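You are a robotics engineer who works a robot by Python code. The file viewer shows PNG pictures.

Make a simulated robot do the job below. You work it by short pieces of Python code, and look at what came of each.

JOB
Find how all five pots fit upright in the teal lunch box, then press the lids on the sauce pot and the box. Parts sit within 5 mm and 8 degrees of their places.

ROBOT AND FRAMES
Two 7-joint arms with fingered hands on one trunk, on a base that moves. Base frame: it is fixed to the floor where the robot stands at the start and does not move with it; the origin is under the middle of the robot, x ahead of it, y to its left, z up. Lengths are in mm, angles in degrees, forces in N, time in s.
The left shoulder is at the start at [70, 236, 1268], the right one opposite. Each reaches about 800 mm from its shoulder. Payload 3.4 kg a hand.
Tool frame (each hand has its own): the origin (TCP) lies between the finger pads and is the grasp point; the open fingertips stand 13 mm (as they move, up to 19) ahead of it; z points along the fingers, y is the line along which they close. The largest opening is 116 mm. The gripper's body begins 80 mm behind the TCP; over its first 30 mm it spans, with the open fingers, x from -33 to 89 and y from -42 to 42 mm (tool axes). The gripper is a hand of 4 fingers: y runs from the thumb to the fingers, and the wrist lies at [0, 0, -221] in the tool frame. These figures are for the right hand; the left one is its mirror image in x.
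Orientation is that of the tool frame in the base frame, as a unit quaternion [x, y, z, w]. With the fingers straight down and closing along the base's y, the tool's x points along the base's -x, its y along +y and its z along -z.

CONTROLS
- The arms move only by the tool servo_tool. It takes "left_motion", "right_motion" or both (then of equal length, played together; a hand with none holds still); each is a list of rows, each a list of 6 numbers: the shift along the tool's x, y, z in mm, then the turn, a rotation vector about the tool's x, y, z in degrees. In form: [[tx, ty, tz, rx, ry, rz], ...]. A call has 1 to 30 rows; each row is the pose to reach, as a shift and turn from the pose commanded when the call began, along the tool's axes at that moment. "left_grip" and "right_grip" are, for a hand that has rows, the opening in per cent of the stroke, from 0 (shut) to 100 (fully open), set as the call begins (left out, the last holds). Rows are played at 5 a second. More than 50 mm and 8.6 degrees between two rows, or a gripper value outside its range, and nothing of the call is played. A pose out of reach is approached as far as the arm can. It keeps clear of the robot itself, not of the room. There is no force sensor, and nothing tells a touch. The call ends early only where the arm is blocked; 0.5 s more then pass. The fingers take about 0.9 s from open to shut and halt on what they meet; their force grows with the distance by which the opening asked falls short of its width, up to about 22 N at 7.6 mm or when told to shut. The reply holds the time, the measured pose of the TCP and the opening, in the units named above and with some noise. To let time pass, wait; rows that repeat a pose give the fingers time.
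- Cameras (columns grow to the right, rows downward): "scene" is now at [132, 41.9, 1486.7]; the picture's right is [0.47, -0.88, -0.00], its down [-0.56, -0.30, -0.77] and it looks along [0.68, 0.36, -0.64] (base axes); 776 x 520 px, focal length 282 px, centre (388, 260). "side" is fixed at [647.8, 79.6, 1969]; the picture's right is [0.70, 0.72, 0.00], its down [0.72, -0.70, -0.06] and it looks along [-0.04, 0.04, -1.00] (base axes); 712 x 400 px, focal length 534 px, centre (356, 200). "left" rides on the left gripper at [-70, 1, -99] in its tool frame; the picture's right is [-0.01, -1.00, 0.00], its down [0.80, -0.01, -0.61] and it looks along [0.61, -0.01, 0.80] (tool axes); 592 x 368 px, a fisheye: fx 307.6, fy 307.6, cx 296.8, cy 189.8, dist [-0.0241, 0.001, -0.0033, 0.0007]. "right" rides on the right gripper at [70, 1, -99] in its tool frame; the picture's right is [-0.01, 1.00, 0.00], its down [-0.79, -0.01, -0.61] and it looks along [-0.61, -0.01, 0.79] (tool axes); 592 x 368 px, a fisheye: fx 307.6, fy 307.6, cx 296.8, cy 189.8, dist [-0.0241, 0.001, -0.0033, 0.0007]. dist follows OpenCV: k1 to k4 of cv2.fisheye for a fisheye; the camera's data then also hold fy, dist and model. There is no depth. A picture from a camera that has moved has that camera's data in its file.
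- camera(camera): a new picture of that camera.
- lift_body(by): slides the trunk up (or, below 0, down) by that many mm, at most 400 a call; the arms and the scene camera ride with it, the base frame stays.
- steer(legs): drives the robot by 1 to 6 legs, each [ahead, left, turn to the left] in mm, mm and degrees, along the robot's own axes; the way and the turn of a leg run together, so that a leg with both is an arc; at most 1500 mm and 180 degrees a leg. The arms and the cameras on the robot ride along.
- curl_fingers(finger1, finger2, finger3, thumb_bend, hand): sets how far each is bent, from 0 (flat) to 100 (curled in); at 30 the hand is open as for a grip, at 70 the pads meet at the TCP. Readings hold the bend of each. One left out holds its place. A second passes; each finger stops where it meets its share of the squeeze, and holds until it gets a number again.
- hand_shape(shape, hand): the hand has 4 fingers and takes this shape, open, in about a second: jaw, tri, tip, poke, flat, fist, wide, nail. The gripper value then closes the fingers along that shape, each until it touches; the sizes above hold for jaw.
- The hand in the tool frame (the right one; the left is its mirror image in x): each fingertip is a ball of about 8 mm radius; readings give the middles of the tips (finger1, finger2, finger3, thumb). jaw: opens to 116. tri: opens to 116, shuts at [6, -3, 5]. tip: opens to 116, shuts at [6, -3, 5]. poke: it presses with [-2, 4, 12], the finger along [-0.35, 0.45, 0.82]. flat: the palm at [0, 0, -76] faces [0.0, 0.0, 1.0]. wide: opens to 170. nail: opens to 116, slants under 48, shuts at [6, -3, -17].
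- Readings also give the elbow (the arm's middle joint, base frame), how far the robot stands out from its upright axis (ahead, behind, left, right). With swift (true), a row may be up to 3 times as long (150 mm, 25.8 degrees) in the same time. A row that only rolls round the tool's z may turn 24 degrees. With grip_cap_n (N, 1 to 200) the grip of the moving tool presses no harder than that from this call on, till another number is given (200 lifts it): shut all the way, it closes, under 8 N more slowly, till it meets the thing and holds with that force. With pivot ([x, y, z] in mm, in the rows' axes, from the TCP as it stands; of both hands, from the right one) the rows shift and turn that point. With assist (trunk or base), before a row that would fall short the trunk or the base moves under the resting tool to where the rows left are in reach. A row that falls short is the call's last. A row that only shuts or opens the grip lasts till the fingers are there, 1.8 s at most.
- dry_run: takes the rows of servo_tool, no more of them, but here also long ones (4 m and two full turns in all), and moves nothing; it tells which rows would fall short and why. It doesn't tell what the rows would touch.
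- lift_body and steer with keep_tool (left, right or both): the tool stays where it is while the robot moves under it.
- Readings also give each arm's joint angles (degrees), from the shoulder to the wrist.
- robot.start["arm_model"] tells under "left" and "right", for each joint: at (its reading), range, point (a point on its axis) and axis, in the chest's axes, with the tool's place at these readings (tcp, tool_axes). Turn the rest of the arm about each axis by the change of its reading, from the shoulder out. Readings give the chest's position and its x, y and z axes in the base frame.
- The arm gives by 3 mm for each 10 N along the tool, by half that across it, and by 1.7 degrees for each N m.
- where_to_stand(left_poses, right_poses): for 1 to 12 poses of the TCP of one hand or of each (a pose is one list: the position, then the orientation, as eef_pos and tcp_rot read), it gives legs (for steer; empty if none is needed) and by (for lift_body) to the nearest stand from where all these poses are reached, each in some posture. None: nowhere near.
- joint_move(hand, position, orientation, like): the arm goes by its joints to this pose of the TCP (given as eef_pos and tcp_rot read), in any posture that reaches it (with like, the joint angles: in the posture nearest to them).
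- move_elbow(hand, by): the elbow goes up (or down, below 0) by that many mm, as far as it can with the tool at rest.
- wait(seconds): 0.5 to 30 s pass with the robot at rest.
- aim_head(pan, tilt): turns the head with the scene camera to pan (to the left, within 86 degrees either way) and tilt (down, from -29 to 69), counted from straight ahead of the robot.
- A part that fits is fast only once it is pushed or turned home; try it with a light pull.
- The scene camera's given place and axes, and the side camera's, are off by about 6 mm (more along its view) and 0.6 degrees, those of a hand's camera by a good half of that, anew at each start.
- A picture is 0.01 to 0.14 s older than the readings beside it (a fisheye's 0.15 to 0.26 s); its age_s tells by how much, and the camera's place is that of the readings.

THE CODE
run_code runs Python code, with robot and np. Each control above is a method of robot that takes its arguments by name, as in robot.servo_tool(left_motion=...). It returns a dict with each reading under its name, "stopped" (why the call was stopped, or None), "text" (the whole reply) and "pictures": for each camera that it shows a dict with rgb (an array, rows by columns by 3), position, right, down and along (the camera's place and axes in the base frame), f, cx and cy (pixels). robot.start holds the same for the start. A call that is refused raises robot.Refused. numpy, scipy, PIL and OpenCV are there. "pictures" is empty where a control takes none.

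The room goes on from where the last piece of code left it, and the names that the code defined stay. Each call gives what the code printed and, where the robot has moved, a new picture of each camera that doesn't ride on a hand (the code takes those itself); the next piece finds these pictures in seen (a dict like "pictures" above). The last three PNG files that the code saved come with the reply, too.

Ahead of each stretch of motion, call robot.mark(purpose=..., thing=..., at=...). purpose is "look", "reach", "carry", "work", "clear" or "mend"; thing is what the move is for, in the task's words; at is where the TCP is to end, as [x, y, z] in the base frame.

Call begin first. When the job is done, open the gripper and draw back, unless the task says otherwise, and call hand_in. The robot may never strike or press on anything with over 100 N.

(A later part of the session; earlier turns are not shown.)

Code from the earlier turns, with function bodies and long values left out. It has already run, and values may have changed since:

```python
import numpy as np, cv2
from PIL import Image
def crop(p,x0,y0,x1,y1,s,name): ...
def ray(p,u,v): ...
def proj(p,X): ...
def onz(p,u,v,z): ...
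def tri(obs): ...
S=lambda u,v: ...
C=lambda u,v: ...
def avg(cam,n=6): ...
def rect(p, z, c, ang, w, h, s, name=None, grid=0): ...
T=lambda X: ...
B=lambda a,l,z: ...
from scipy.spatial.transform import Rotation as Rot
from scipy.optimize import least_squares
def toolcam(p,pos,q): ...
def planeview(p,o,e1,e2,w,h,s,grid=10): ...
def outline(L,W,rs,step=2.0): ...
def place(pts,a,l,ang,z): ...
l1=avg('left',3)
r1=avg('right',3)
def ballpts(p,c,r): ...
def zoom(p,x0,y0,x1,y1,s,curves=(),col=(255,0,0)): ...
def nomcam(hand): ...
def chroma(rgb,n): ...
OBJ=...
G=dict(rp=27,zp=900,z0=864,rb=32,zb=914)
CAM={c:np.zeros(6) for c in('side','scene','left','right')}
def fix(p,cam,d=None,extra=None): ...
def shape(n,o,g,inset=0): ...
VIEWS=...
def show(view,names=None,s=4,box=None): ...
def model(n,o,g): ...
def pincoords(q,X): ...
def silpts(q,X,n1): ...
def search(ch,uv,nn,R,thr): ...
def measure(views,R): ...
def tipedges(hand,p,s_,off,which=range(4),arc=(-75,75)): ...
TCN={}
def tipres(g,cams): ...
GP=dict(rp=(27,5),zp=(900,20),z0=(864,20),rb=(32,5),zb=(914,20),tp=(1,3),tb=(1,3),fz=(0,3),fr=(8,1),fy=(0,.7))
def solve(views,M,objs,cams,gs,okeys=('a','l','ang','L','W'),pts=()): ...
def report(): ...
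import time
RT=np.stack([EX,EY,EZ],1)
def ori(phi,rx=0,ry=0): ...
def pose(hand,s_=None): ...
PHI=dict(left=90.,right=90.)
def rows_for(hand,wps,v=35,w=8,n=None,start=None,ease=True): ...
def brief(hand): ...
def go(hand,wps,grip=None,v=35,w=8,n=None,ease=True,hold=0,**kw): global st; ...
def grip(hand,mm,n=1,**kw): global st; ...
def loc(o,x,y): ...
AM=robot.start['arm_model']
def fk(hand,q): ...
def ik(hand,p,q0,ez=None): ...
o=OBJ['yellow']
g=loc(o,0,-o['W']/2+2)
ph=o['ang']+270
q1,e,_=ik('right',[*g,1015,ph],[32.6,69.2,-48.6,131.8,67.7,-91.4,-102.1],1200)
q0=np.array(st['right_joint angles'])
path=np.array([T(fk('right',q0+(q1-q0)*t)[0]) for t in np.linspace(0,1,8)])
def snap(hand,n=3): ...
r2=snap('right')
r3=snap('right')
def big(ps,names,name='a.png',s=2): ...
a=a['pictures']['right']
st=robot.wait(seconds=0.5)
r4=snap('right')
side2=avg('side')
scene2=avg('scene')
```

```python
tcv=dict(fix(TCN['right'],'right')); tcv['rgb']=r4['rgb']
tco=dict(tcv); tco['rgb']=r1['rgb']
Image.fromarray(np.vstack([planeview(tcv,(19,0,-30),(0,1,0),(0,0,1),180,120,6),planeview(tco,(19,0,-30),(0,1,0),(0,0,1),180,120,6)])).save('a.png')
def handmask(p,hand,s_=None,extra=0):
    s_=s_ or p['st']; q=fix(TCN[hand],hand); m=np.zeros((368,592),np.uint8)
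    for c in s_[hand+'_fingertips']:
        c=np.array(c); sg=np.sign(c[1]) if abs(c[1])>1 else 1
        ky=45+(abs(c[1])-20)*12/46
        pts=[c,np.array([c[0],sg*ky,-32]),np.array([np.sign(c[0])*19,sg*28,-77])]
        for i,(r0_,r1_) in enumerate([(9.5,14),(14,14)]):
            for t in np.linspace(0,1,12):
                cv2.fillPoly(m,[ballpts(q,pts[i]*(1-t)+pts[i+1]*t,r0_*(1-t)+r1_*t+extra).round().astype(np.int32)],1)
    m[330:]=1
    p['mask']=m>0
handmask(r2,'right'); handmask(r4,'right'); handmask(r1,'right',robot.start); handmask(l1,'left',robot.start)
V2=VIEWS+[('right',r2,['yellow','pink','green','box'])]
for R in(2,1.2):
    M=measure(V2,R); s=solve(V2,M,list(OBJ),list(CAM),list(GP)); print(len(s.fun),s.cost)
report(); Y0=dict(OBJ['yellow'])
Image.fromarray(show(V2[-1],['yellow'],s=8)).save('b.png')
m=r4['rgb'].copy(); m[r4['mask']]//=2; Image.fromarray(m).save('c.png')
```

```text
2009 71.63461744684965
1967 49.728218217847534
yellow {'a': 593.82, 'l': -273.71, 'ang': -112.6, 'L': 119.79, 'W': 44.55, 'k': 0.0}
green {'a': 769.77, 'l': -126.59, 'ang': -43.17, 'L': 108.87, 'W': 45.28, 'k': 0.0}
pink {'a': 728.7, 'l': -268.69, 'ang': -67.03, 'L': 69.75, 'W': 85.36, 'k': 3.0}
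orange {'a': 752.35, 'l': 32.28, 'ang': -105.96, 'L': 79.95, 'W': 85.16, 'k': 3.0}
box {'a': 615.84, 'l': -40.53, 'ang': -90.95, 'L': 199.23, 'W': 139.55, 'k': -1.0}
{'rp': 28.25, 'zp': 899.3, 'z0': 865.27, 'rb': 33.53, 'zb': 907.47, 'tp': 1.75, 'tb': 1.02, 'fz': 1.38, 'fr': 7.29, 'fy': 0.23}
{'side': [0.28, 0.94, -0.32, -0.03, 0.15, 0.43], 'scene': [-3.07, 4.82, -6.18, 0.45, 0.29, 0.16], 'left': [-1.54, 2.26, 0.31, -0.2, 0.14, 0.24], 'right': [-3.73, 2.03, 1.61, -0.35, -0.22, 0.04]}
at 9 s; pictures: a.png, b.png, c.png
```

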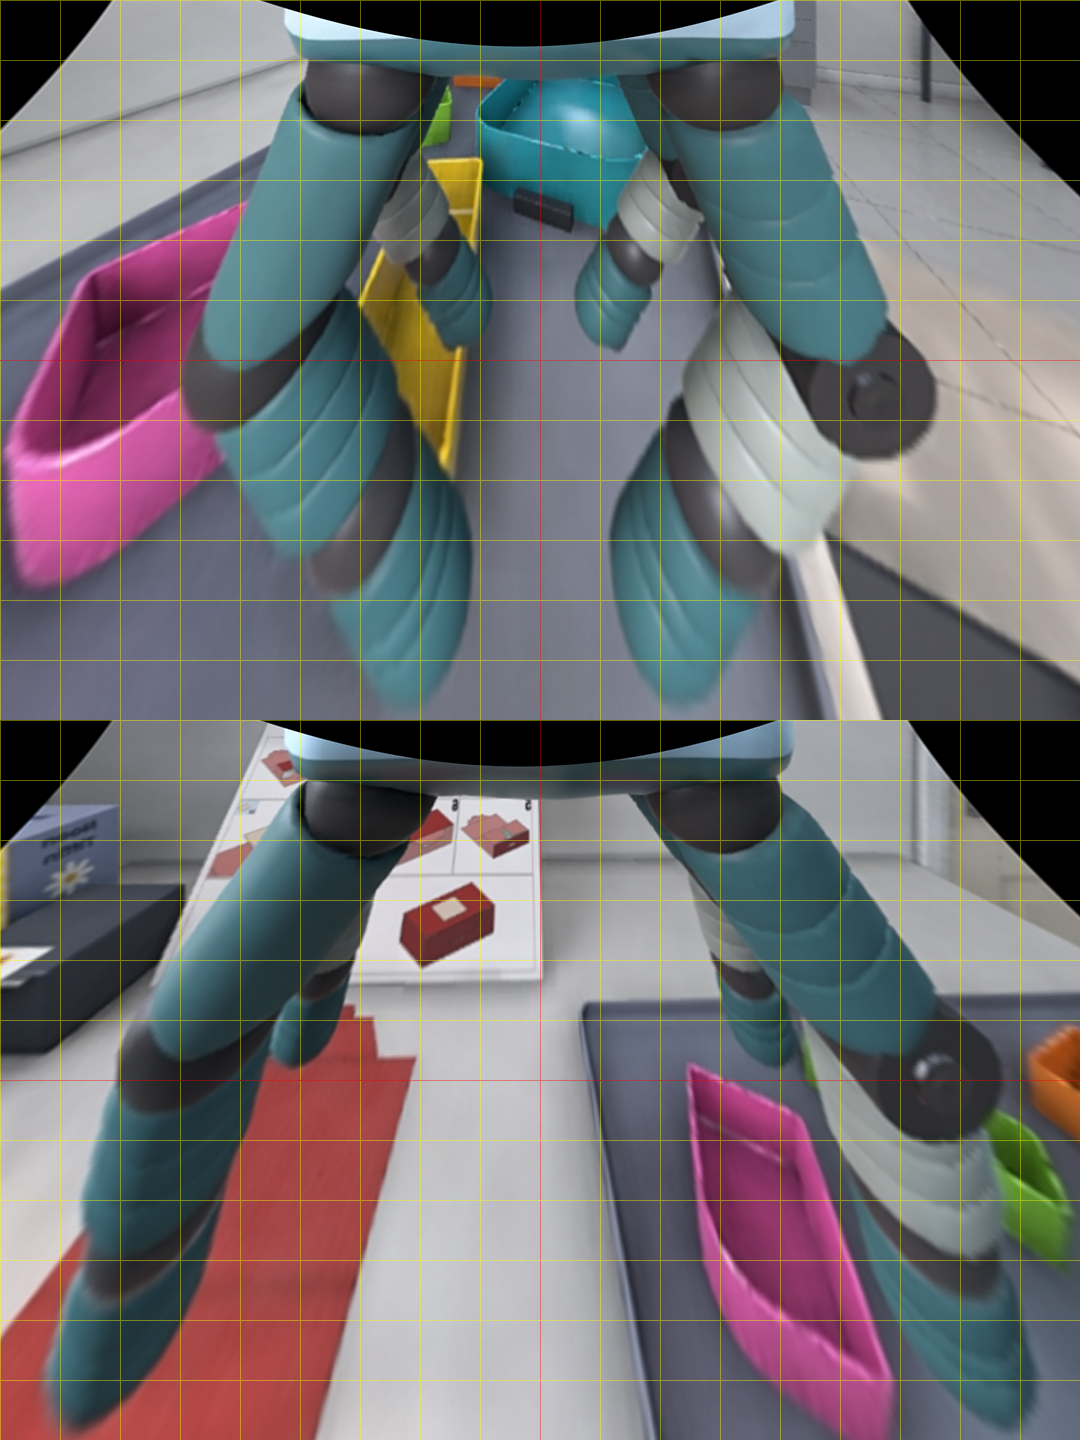

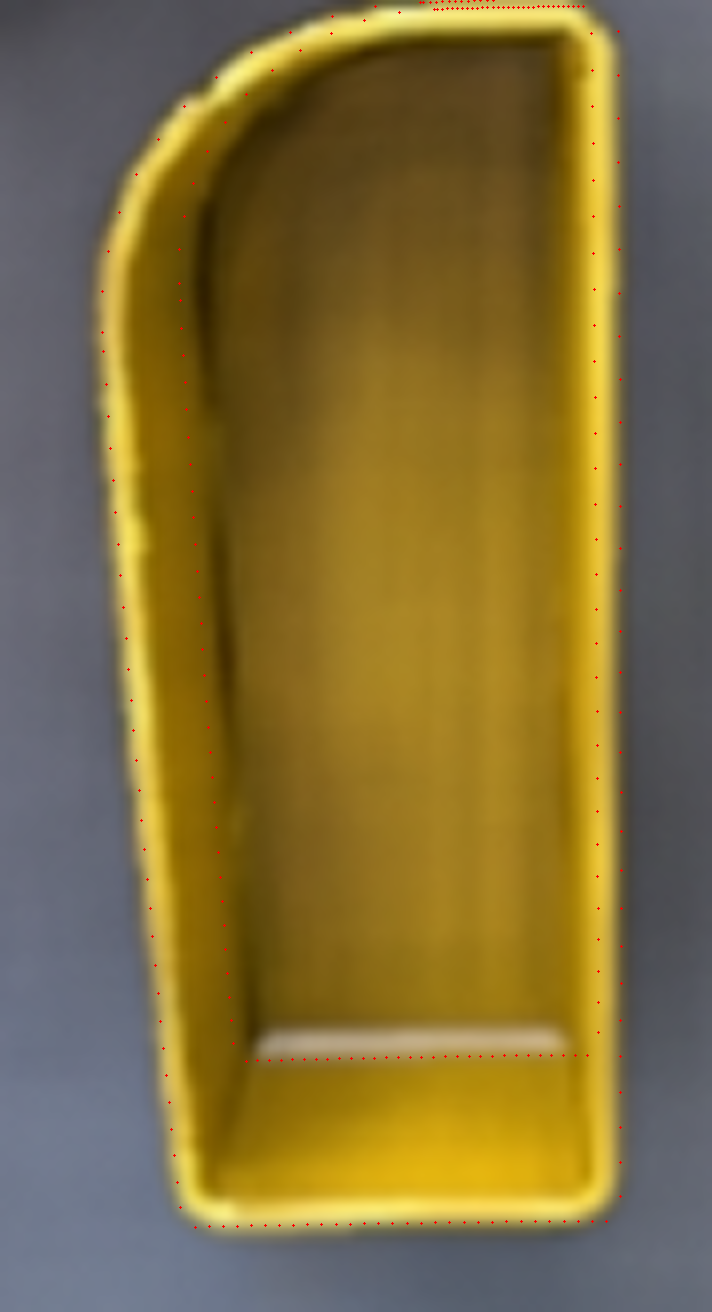

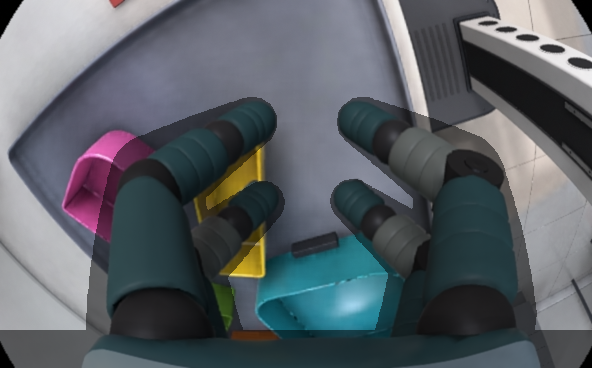

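```python
def model(n,o,g):
    pts,ns=shape(n,o,g)
    zt=g['zb'] if n=='box' else g['zp']; t=g['tb'] if n=='box' else g['tp']
    pb=pts*np.array([1-2*t/o['L'],1-2*t/o['W']])
    X=np.vstack([np.c_[pts,np.zeros(len(pts))],np.c_[pb,np.full(len(pts),g['z0']-zt)]])
    R=RT@Rot.from_euler('z',o['ang'],degrees=True).as_matrix()@Rot.from_rotvec(np.radians([o.get('rx',0),o.get('ry',0),0])).as_matrix()
    return X@R.T+B(o['a'],o['l'],zt+o.get('dz',0)),len(pts)
def refit(n,views,keys=('a','l','ang'),Rs=(4,2,1.2)):
    for k in keys: OBJ[n].setdefault(k,0.)
    vs=[(c,p,[n]) for c,p in views]
    for R in Rs:
        M=measure(vs,R); s=solve(vs,M,[n],[],[],okeys=keys)
    print(n,{k:round(float(v),2) for k,v in OBJ[n].items()},[len(m[2]) for m in M],round(s.cost,1))
def snap(hand,n=3):
    robot.camera(camera=hand); robot.camera(camera=hand)
    p=avg(hand,n); p['st']={k:v for k,v in st.items() if k!='pictures'}; handmask(p,hand); return p
OBJ['yellow'].update(a=648,l=-220,ang=-116.5)
refit('yellow',[('side',side2),('scene',scene2),('right',r4)])
o=OBJ['yellow']; g=loc(o,-1,-o['W']/2+2); ph=o['ang']+270
robot.mark(purpose='reach',thing='yellow pot',at=B(*g,893).tolist())
go('right',[[*g,932,ph,2,0]],v=28)
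r5=snap('right')
refit('yellow',[('right',r5)])
big([('right',r5)],list(OBJ))
```

```text
yellow {'a': 647.73, 'l': -217.25, 'ang': -116.14, 'L': 119.79, 'W': 44.55, 'k': 0.0} [76, 68, 20] 5.9
right pose [631.42, -208.06, 930.0, 153.86, 1.95, 0.03] gap 24.1 joints [39.5, 49.7, -56.1, 118.3, 57.5, -96.6, -96.8] stopped None t 10.2
yellow {'a': 648.37, 'l': -216.94, 'ang': -116.11, 'L': 119.79, 'W': 44.55, 'k': 0.0} [79] 7.5
at 10 s; pictures: scene, side, a.png
```

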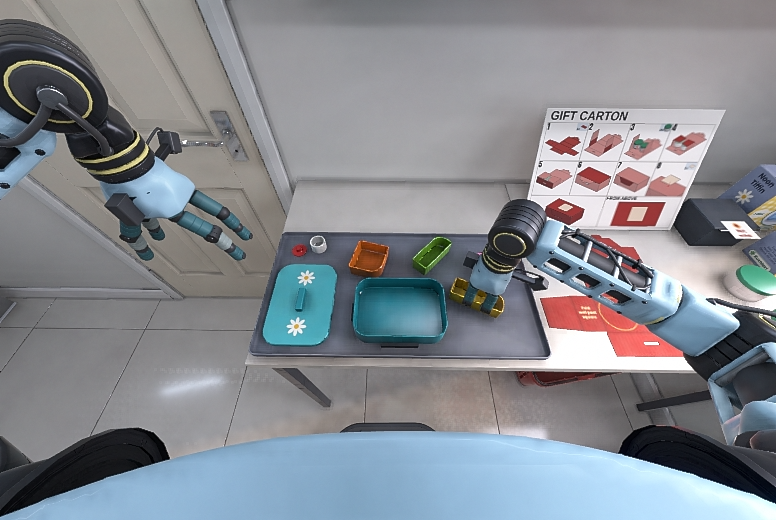

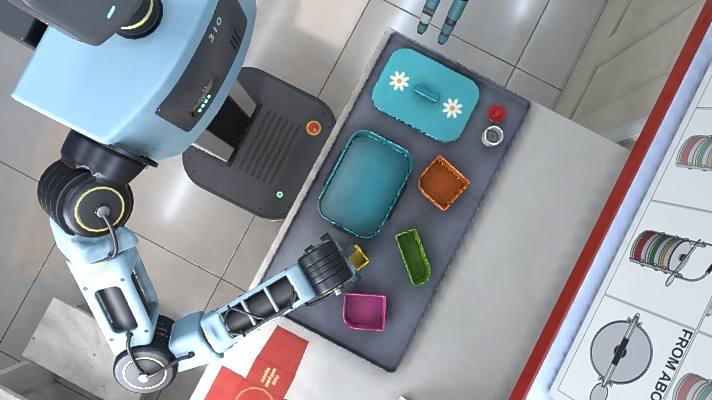

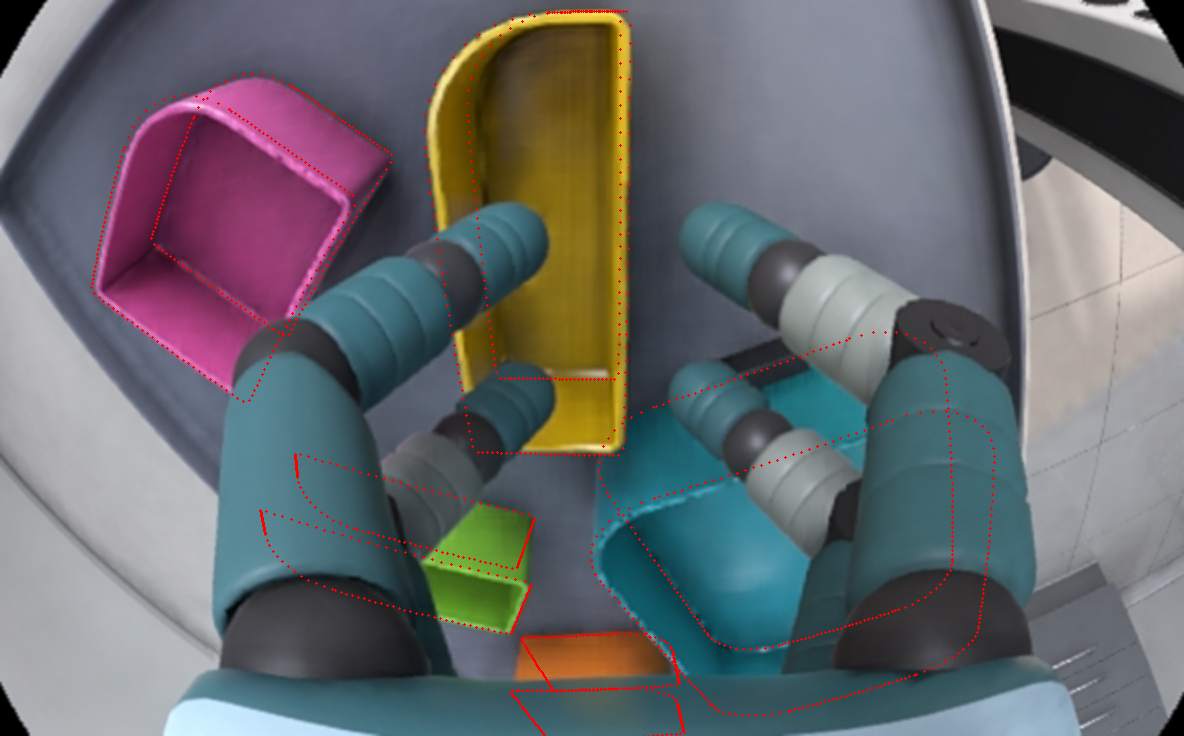

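```python
CMD={'right':np.array([*g,930.1,ph,2,0]),'left':pose('left')}
CMD['right'][:2]=(CMD['right'][:2]+pose('right')[:2])/2
def go(hand,wps,grip=None,v=35,w=8,n=None,ease=True,hold=0,**kw):
    global st
    rows,Pp=rows_for(hand,wps,v,w,n,start=CMD[hand],ease=ease); rows+= [rows[-1]]*hold
    a={hand+'_motion':rows}
    if grip is not None: a[hand+'_grip']=float(np.clip(grip/116*100,0,100))
    st=robot.servo_tool(**a,**kw); PHI[hand]=Pp[-1][3]; CMD[hand]=Pp[-1].copy(); brief(hand)
    print('   meas-cmd',np.round(pose(hand)-CMD[hand],2).tolist(),'chest',st['chest position'])
    return st
o=OBJ['yellow']; g=loc(o,-1,-o['W']/2+2); ph=o['ang']+270
go('right',[[*g,893,ph,2,0]],grip=18,v=14)
grip('right',0,grip_cap_n=15)
r6=snap('right')
robot.mark(purpose='carry',thing='yellow pot',at=B(594,-2,896).tolist())
go('right',[[*g,953,ph,2,0]],v=20)
r7=snap('right'); scene3=avg('scene',3)
OBJ['yellow']['dz']=60
big([('right',r6),('right',r7)],['yellow'])
```

```text
right pose [630.76, -206.58, 893.1, 154.02, 1.87, -0.04] gap 17.9 joints [36.8, 48.7, -58.7, 114.7, 53.6, -91.8, -98.1] stopped None t 11.5
   meas-cmd [0.16, 0.54, 0.1, 0.13, -0.13, -0.04] chest [225.4, 57.6, 1269.8]
right pose [630.88, -206.51, 893.1, 153.86, 1.86, -0.04] gap 0.1 joints [36.8, 48.7, -58.7, 114.8, 53.5, -91.8, -98.0] stopped None t 13.1
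[[18.9, 7.2, 4.3], [-18.7, 7.3, 4.3], [-19.0, -7.8, 4.2], [18.4, -6.4, 4.4]] [71.0, 71.0, 71.0, 71.0]
right pose [630.79, -206.48, 954.3, 153.86, 1.86, -0.04] gap 0.1 joints [41.5, 50.2, -54.4, 120.5, 60.3, -99.6, -95.8] stopped None t 14.7
   meas-cmd [0.19, 0.64, 1.3, -0.03, -0.14, -0.04] chest [225.4, 57.6, 1269.8]
at 15 s; pictures: scene, side, a.png
```

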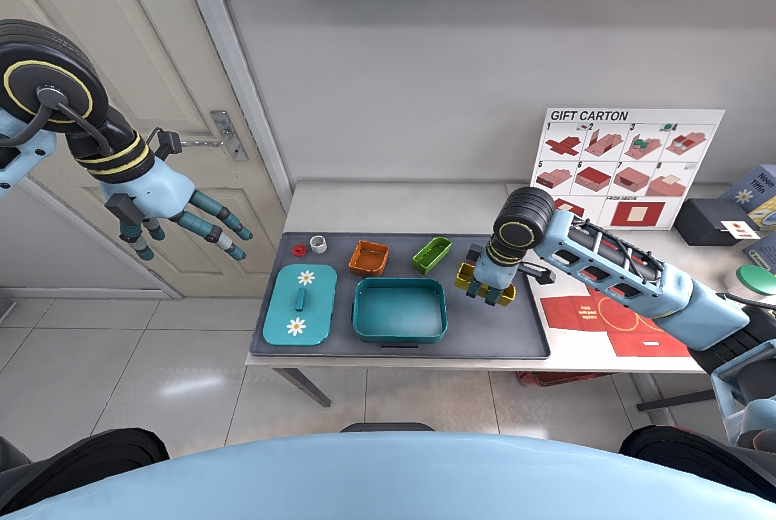

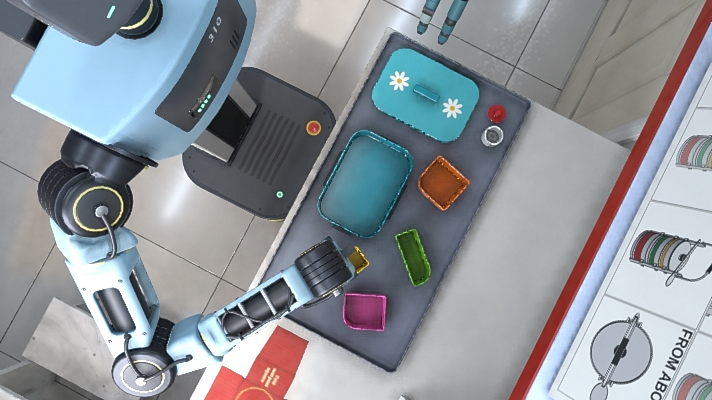

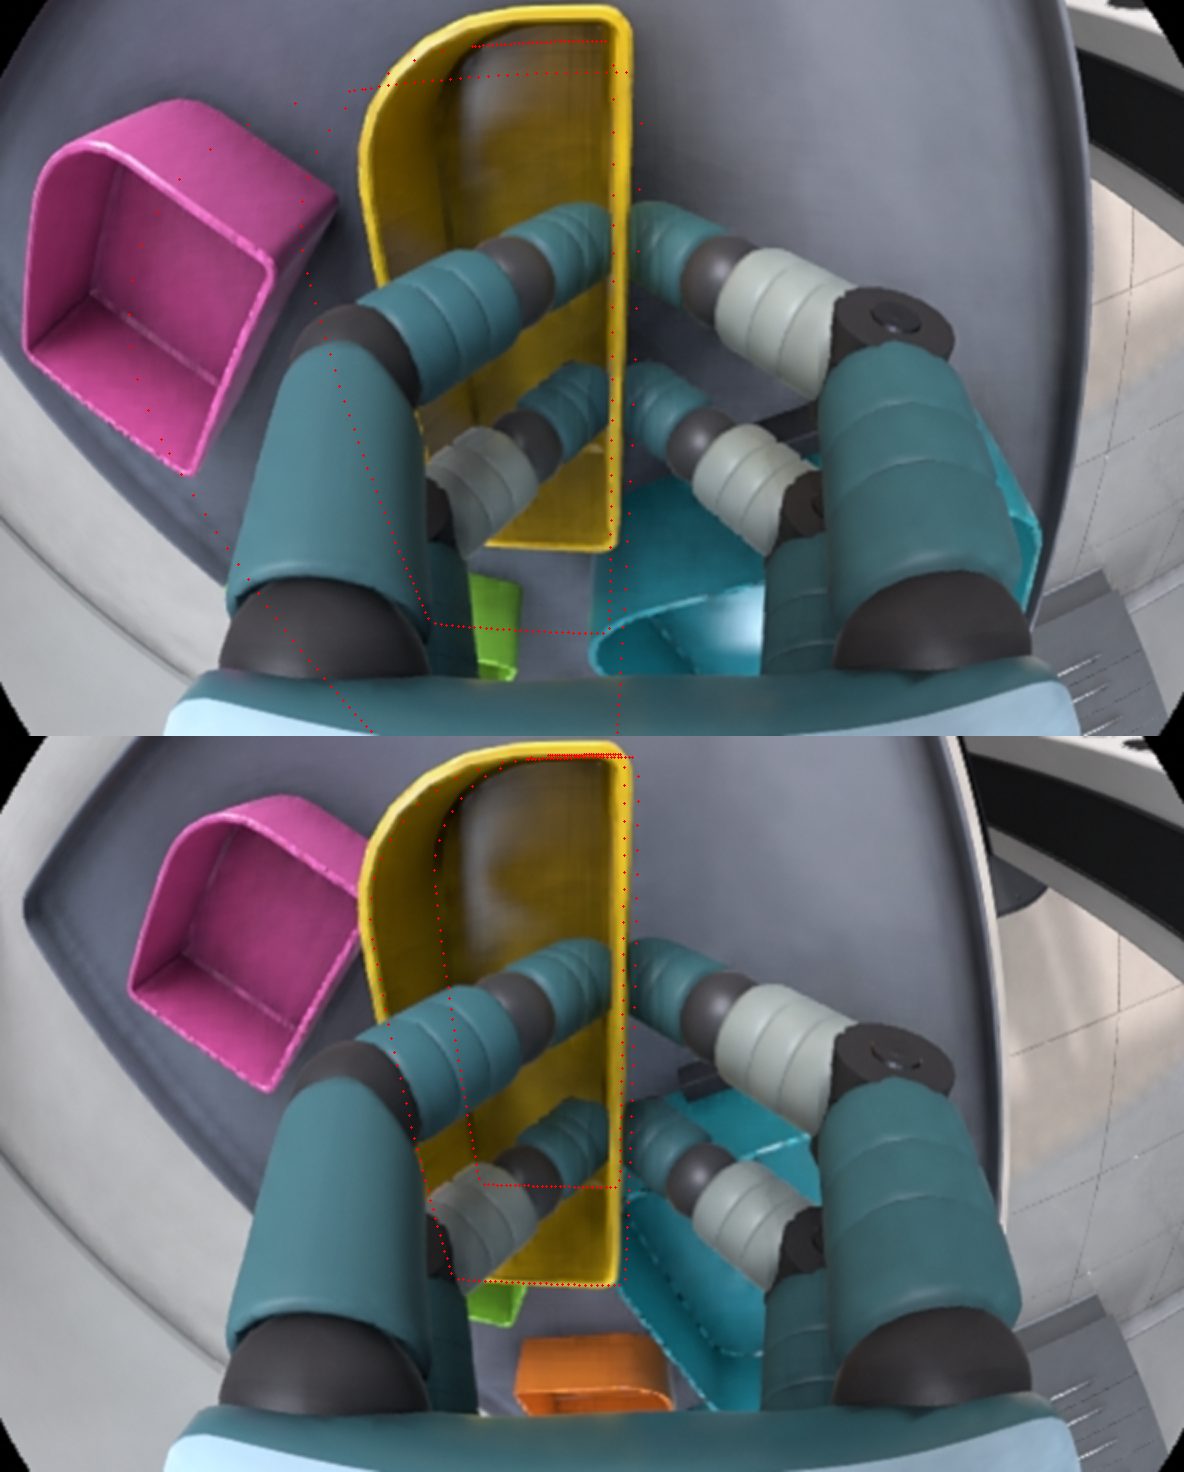

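```python
from functools import lru_cache
_ol=outline
@lru_cache(maxsize=20000)
def _olc(L,W,rs): return _ol(L,W,list(rs))
def shape(n,o,g,inset=0):
    if n in('box','lid'): rs=[g['rb']-inset]*4
    else:
        rs=[3.0]*4; rs[o['k']]=g['rp']-inset
    return _olc(o['L']-2*inset,o['W']-2*inset,tuple(rs))
_chroma=chroma
def chroma(rgb,n): return _chroma(rgb,n.rstrip('0123456789'))
OBJ['yellow0']=dict(Y0); OBJ['yellow1']=dict(Y0,a=648.4,l=-217,ang=-116.1)
V3=[(c,p,[{'yellow':'yellow0'}.get(n,n) for n in ns]) for c,p,ns in V2]
V3+=[('right',r4,['pink','box']),('right',r5,['yellow1','pink','box']),('right',r6,['pink']),('right',r7,['pink']),('side',side2,['yellow1']),('scene',scene2,['yellow1'])]
for R in(2,1.2):
    t=time.time(); M=measure(V3,R); s=solve(V3,M,['yellow0','yellow1','pink','green','orange','box'],list(CAM),list(GP)); print(len(s.fun),s.cost,time.time()-t)
report()
OBJ['yellow'].update(L=(OBJ['yellow0']['L']+OBJ['yellow1']['L'])/2,W=(OBJ['yellow0']['W']+OBJ['yellow1']['W'])/2)
refit('yellow',[('right',r7)],keys=('a','l','ang','dz'),Rs=(4,2,1.2))
refit('yellow',[('right',r7),('scene',scene3)],keys=('a','l','ang','dz','rx','ry'),Rs=(2,1.2))
Image.fromarray(show(('right',r7,['yellow']),s=4)).save('a.png')
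Image.fromarray(show(('right',r6,['pink']),s=6)).save('b.png')
Image.fromarray(show(('scene',scene3,['yellow']),s=12)).save('c.png')
```

```text
2501 100.5444189905939 45.42396283149719
2433 70.9302093922434 37.78959894180298
yellow {'a': 648.37, 'l': -216.94, 'ang': -116.11, 'L': 119.79, 'W': 44.55, 'k': 0.0, 'dz': 60.0}
green {'a': 769.99, 'l': -126.09, 'ang': -43.17, 'L': 108.92, 'W': 44.87, 'k': 0.0}
pink {'a': 728.95, 'l': -268.15, 'ang': -67.07, 'L': 69.37, 'W': 85.13, 'k': 3.0}
orange {'a': 752.5, 'l': 32.89, 'ang': -105.93, 'L': 79.51, 'W': 85.14, 'k': 3.0}
box {'a': 615.9, 'l': -40.21, 'ang': -90.98, 'L': 199.05, 'W': 139.46, 'k': -1.0}
yellow0 {'a': 593.94, 'l': -273.35, 'ang': -112.6, 'L': 119.6, 'W': 44.47, 'k': 0.0}
yellow1 {'a': 647.5, 'l': -217.69, 'ang': -116.05, 'L': 119.45, 'W': 44.15, 'k': 0.0}
{'rp': 28.29, 'zp': 899.66, 'z0': 865.21, 'rb': 33.59, 'zb': 907.8, 'tp': 1.5, 'tb': 1.08, 'fz': 1.28, 'fr': 7.33, 'fy': 0.28}
{'side': [-0.01, 1.71, 0.2, 0.02, 0.18, 0.38], 'scene': [-2.84, 5.18, -6.33, 0.49, 0.24, 0.17], 'left': [-1.52, 2.29, 0.17, -0.2, 0.13, 0.24], 'right': [-3.89, 2.06, 1.46, -0.35, -0.17, 0.08]}
yellow {'a': 648.28, 'l': -220.26, 'ang': -116.55, 'L': 119.52, 'W': 44.31, 'k': 0.0, 'dz': 62.78} [55] 2.5
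yellow {'a': 648.03, 'l': -220.31, 'ang': -116.48, 'L': 119.52, 'W': 44.31, 'k': 0.0, 'dz': 62.28, 'rx': -0.18, 'ry': 0.53} [55, 37] 3.4
at 15 s; pictures: a.png, b.png, c.png
```

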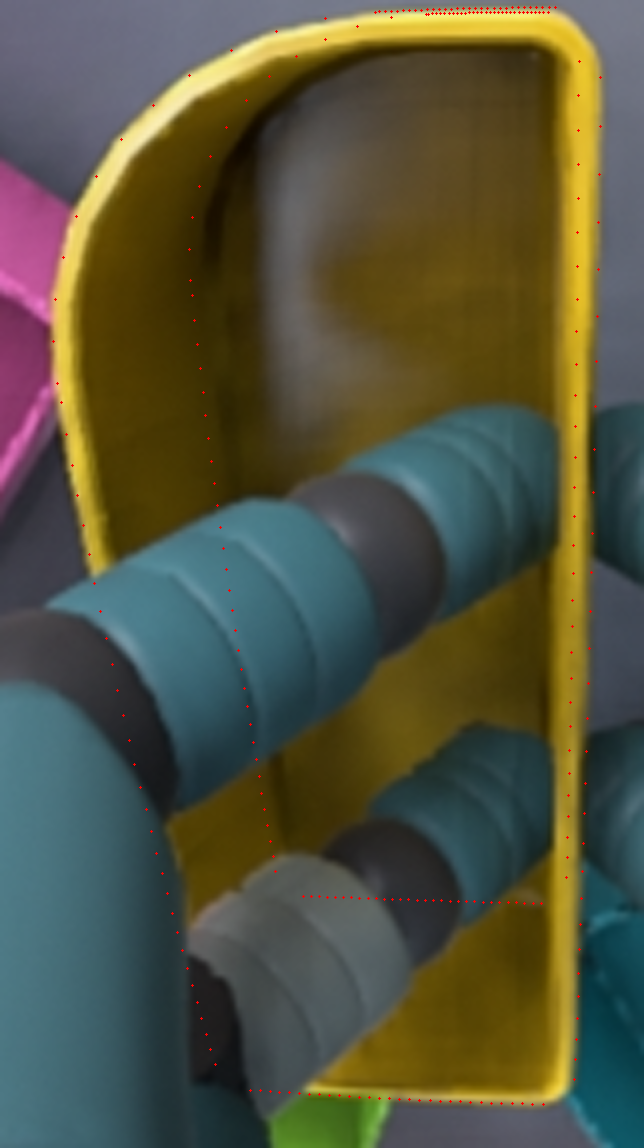

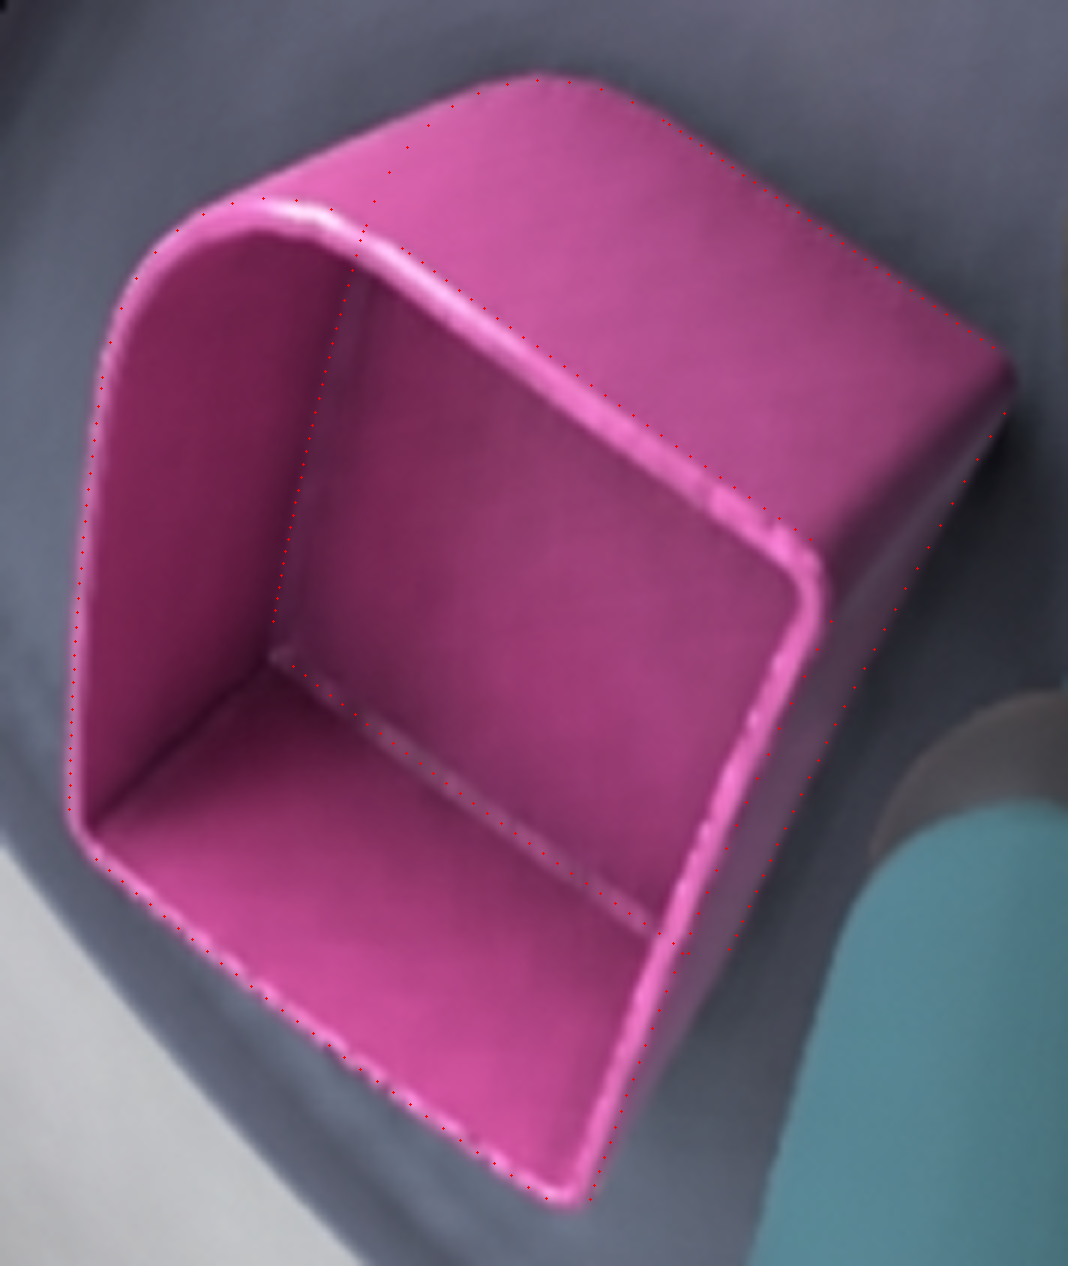

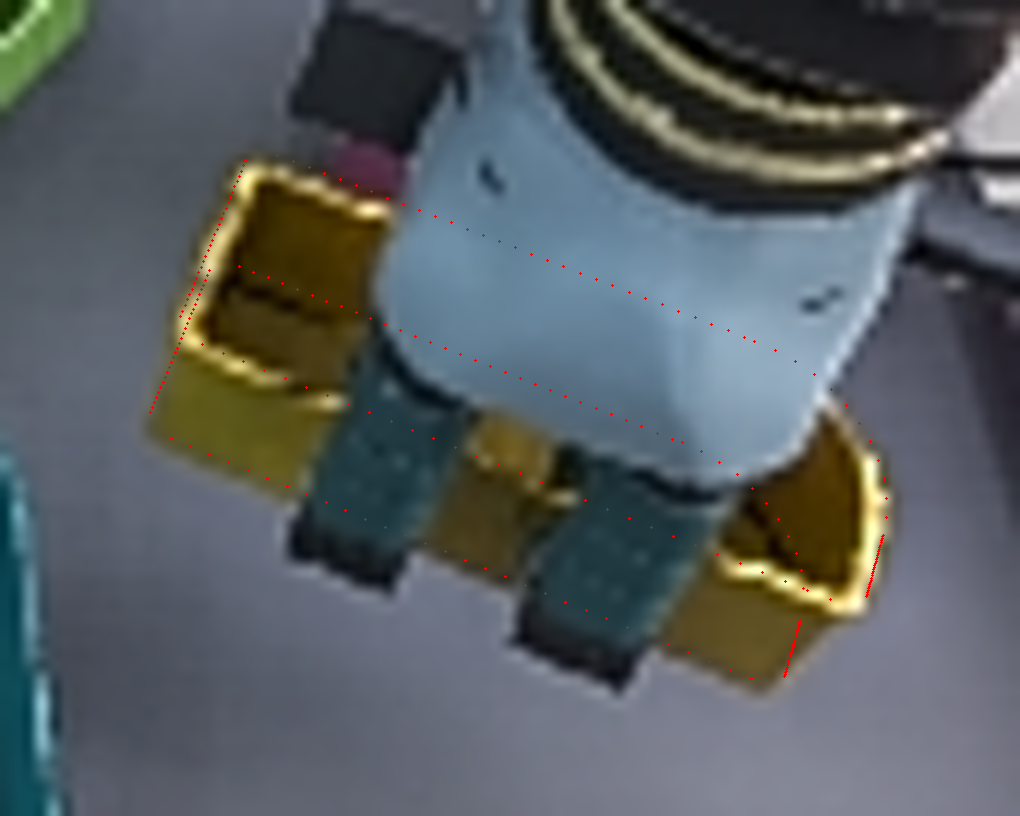

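```python
def objRT(n,o=None):
    o=o or OBJ[n]
    return RT@Rot.from_euler('z',o['ang'],degrees=True).as_matrix()@Rot.from_rotvec(np.radians([o.get('rx',0),o.get('ry',0),0])).as_matrix(), B(o['a'],o['l'],G['zp']+o.get('dz',0))
def inhand(n,hand,tp=None):
    tp=pose(hand) if tp is None else tp
    R,X=objRT(n); Rt=ori(*tp[3:]); return Rt.T@R, Rt.T@(X-B(*tp[:3]))
def toolfor(H,a,l,ang,dz,phi0):
    R,X=objRT(None,dict(a=a,l=l,ang=ang,dz=dz)); Rt=R@H[0].T; P_=X-Rt@H[1]
    M_=RT.T@Rt; phi=np.degrees(np.arctan2(M_[1,1]-M_[0,0],M_[0,1]+M_[1,0])); phi=phi0+(phi-phi0+180)%360-180
    rv=np.degrees(Rot.from_matrix(ori(phi).T@Rt).as_rotvec())
    return np.array([*T(P_),phi,rv[0],rv[1]])
def setheld(n,hand,H):
    tp=pose(hand); Rt=ori(*tp[3:]); R=RT.T@Rt@H[0]; X=T(B(*tp[:3])+Rt@H[1])
    ang=np.degrees(np.arctan2(R[1,0]-R[0,1],R[0,0]+R[1,1])); rv=np.degrees(Rot.from_matrix(Rot.from_euler('z',ang,degrees=True).as_matrix().T@R).as_rotvec())
    OBJ[n].update(a=X[0],l=X[1],dz=X[2]-G['zp'],ang=ang,rx=rv[0],ry=rv[1])
WALL=2.9
def slot(n,c,c2=None):
    c2=c if c2 is None else c2
    b=OBJ['box']; o=OBJ[n]; sx,sy,da=dict(yellow=(-1,-1,180),green=(1,1,0),pink=(1,-1,0),orange=(-1,1,180))[n]
    return (*loc(b,sx*(b['L']/2-WALL-o['L']/2-c),sy*(b['W']/2-WALL-o['W']/2-c2)),b['ang']+da)
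OBJ['yellow'].update(rx=0,ry=0.2,dz=62)
HY=inhand('yellow','right'); print(HY[1])
tp=toolfor(HY,*slot('yellow',3.5),50,0); print(tp)
mid=(CMD['right']+tp)/2; mid[2]=957
rows,_=rows_for('right',[mid,tp],v=30,w=8,start=CMD['right']); print(len(rows),robot.dry_run(right_motion=rows)['text'])
go('right',[mid,tp],v=30,w=8)
r8=snap('right'); scene4=avg('scene',3); setheld('yellow','right',HY)
big([('right',r8)],['yellow','box','pink','green'],s=3)
```

```text
[  4.8 -21.8  -6.7]
[596.8 -11.2 942.3  -0.6   1.9   0.2]
22 every row is in reach
right fingertips at the last pose, as now bent (base frame): [[570.0, 200.0, 939.0], [582.0, 164.0, 939.0], [569.0, 160.0, 939.0], [558.0, 196.0, 940.0]]
right pose [596.09, -10.79, 944.0, -0.62, 1.53, 0.16] gap 0.1 joints [52.2, 16.1, -71.8, 105.0, 57.3, -103.6, 79.9] stopped None t 19.4
   meas-cmd [-0.73, 0.39, 1.72, 0.02, -0.33, 0.0] chest [225.9, 59.5, 1268.8]
at 19 s; pictures: scene, side, a.png
```

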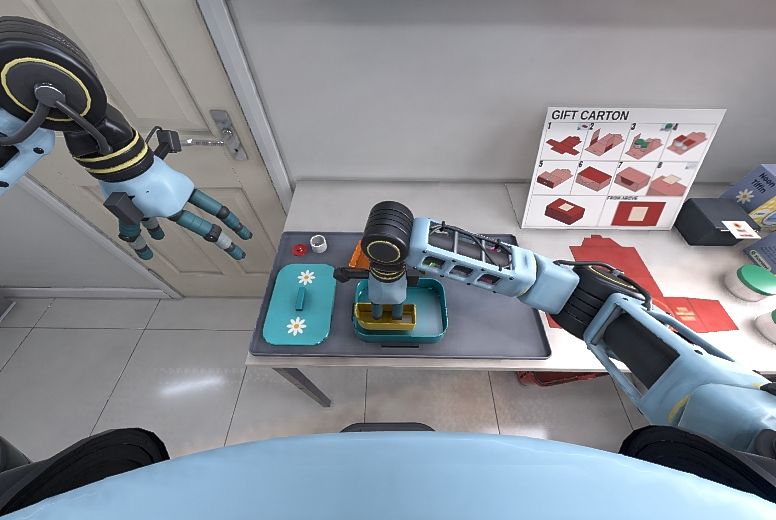

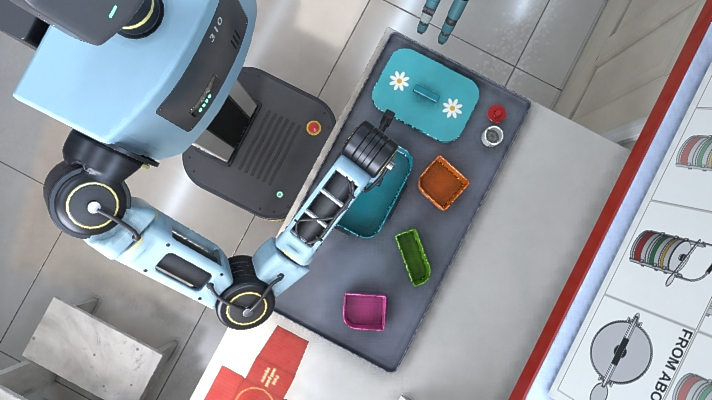

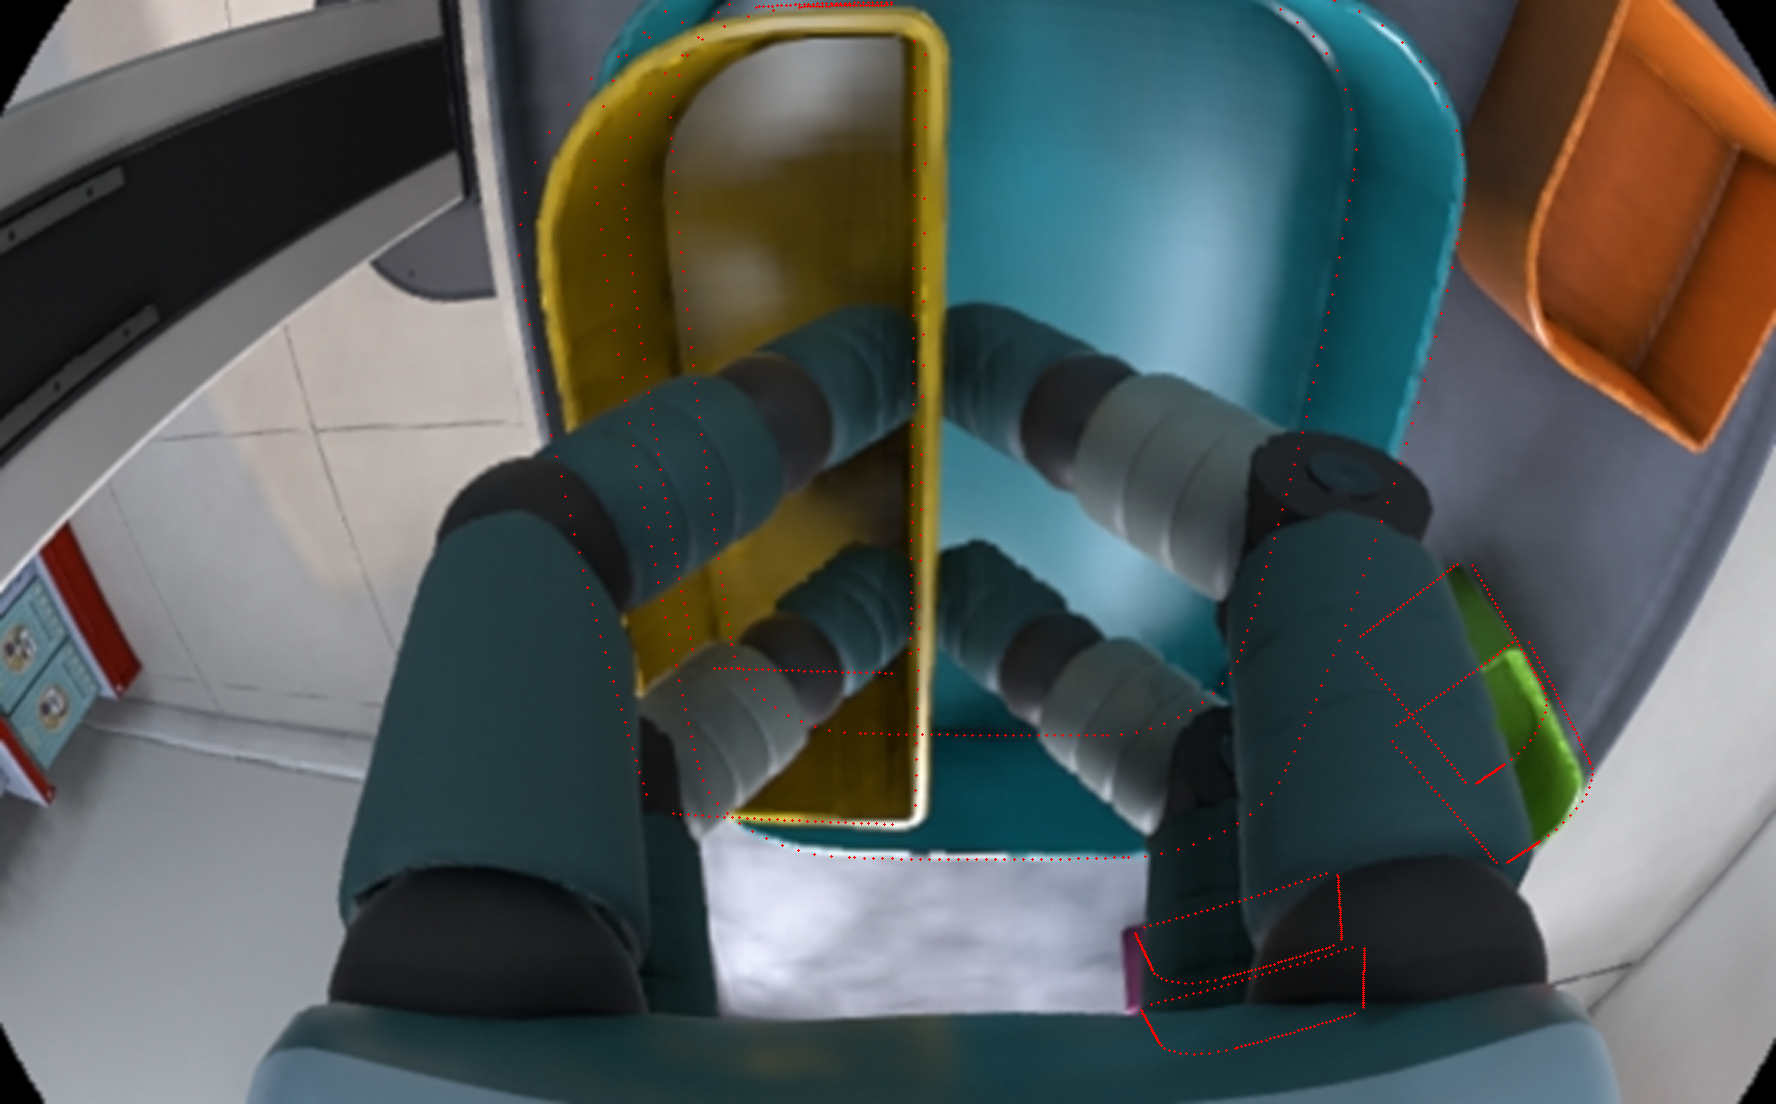

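```python
BOX0=dict(OBJ['box'])
def maskobj(p,hand,n,grow=3):
    m=p['mask'].astype(np.uint8); uv=proj(fix(p,hand),model(n,OBJ[n],G)[0]); h=cv2.convexHull(uv.round().astype(np.int32)); mm=np.zeros_like(m); cv2.fillPoly(mm,[h],1)
    q=dict(p); q['mask']=(m>0)|(cv2.dilate(mm,np.ones((2*grow+1,)*2,np.uint8))>0); return q
refit('yellow',[('right',r8)],keys=('a','l','ang'),Rs=(2,1.2))
refit('box',[('right',maskobj(r8,'right','yellow'))],Rs=(2,1.2))
print(inhand('yellow','right')[1],HY[1])
HY=inhand('yellow','right')
off=pose('right')-CMD['right']; off[2]=0.5
tp=toolfor(HY,*slot('yellow',2.5),7,0)-off; print(tp)
go('right',[tp],v=14)
r9=snap('right'); scene4=avg('scene',3); setheld('yellow','right',HY)
big([('right',r9)],['yellow','box'],s=3)
Image.fromarray(show(('scene',scene4,['box']),s=12)).save('b.png')
```

```text
yellow {'a': 575.45, 'l': -6.57, 'ang': 88.28, 'L': 119.52, 'W': 44.31, 'k': 0.0, 'dz': 51.59, 'rx': -0.33, 'ry': -0.0} [22] 0.7
box {'a': 613.35, 'l': -36.97, 'ang': -92.99, 'L': 199.05, 'W': 139.46, 'k': -1.0} [58] 6.1
[  4.  -20.9  -6.7] [  4.8 -21.8  -6.7]
[594.3  -5.5 898.8  -1.9   2.2   0.2]
right pose [594.81, -5.82, 899.9, -2.09, 1.83, 0.35] gap 0.2 joints [49.7, 15.5, -75.8, 100.6, 53.9, -97.6, 79.8] stopped None t 21.0
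   meas-cmd [0.56, -0.31, 1.11, -0.18, -0.36, 0.19] chest [227.1, 58.5, 1267.6]
at 21 s; pictures: scene, side, a.png, b.png
```

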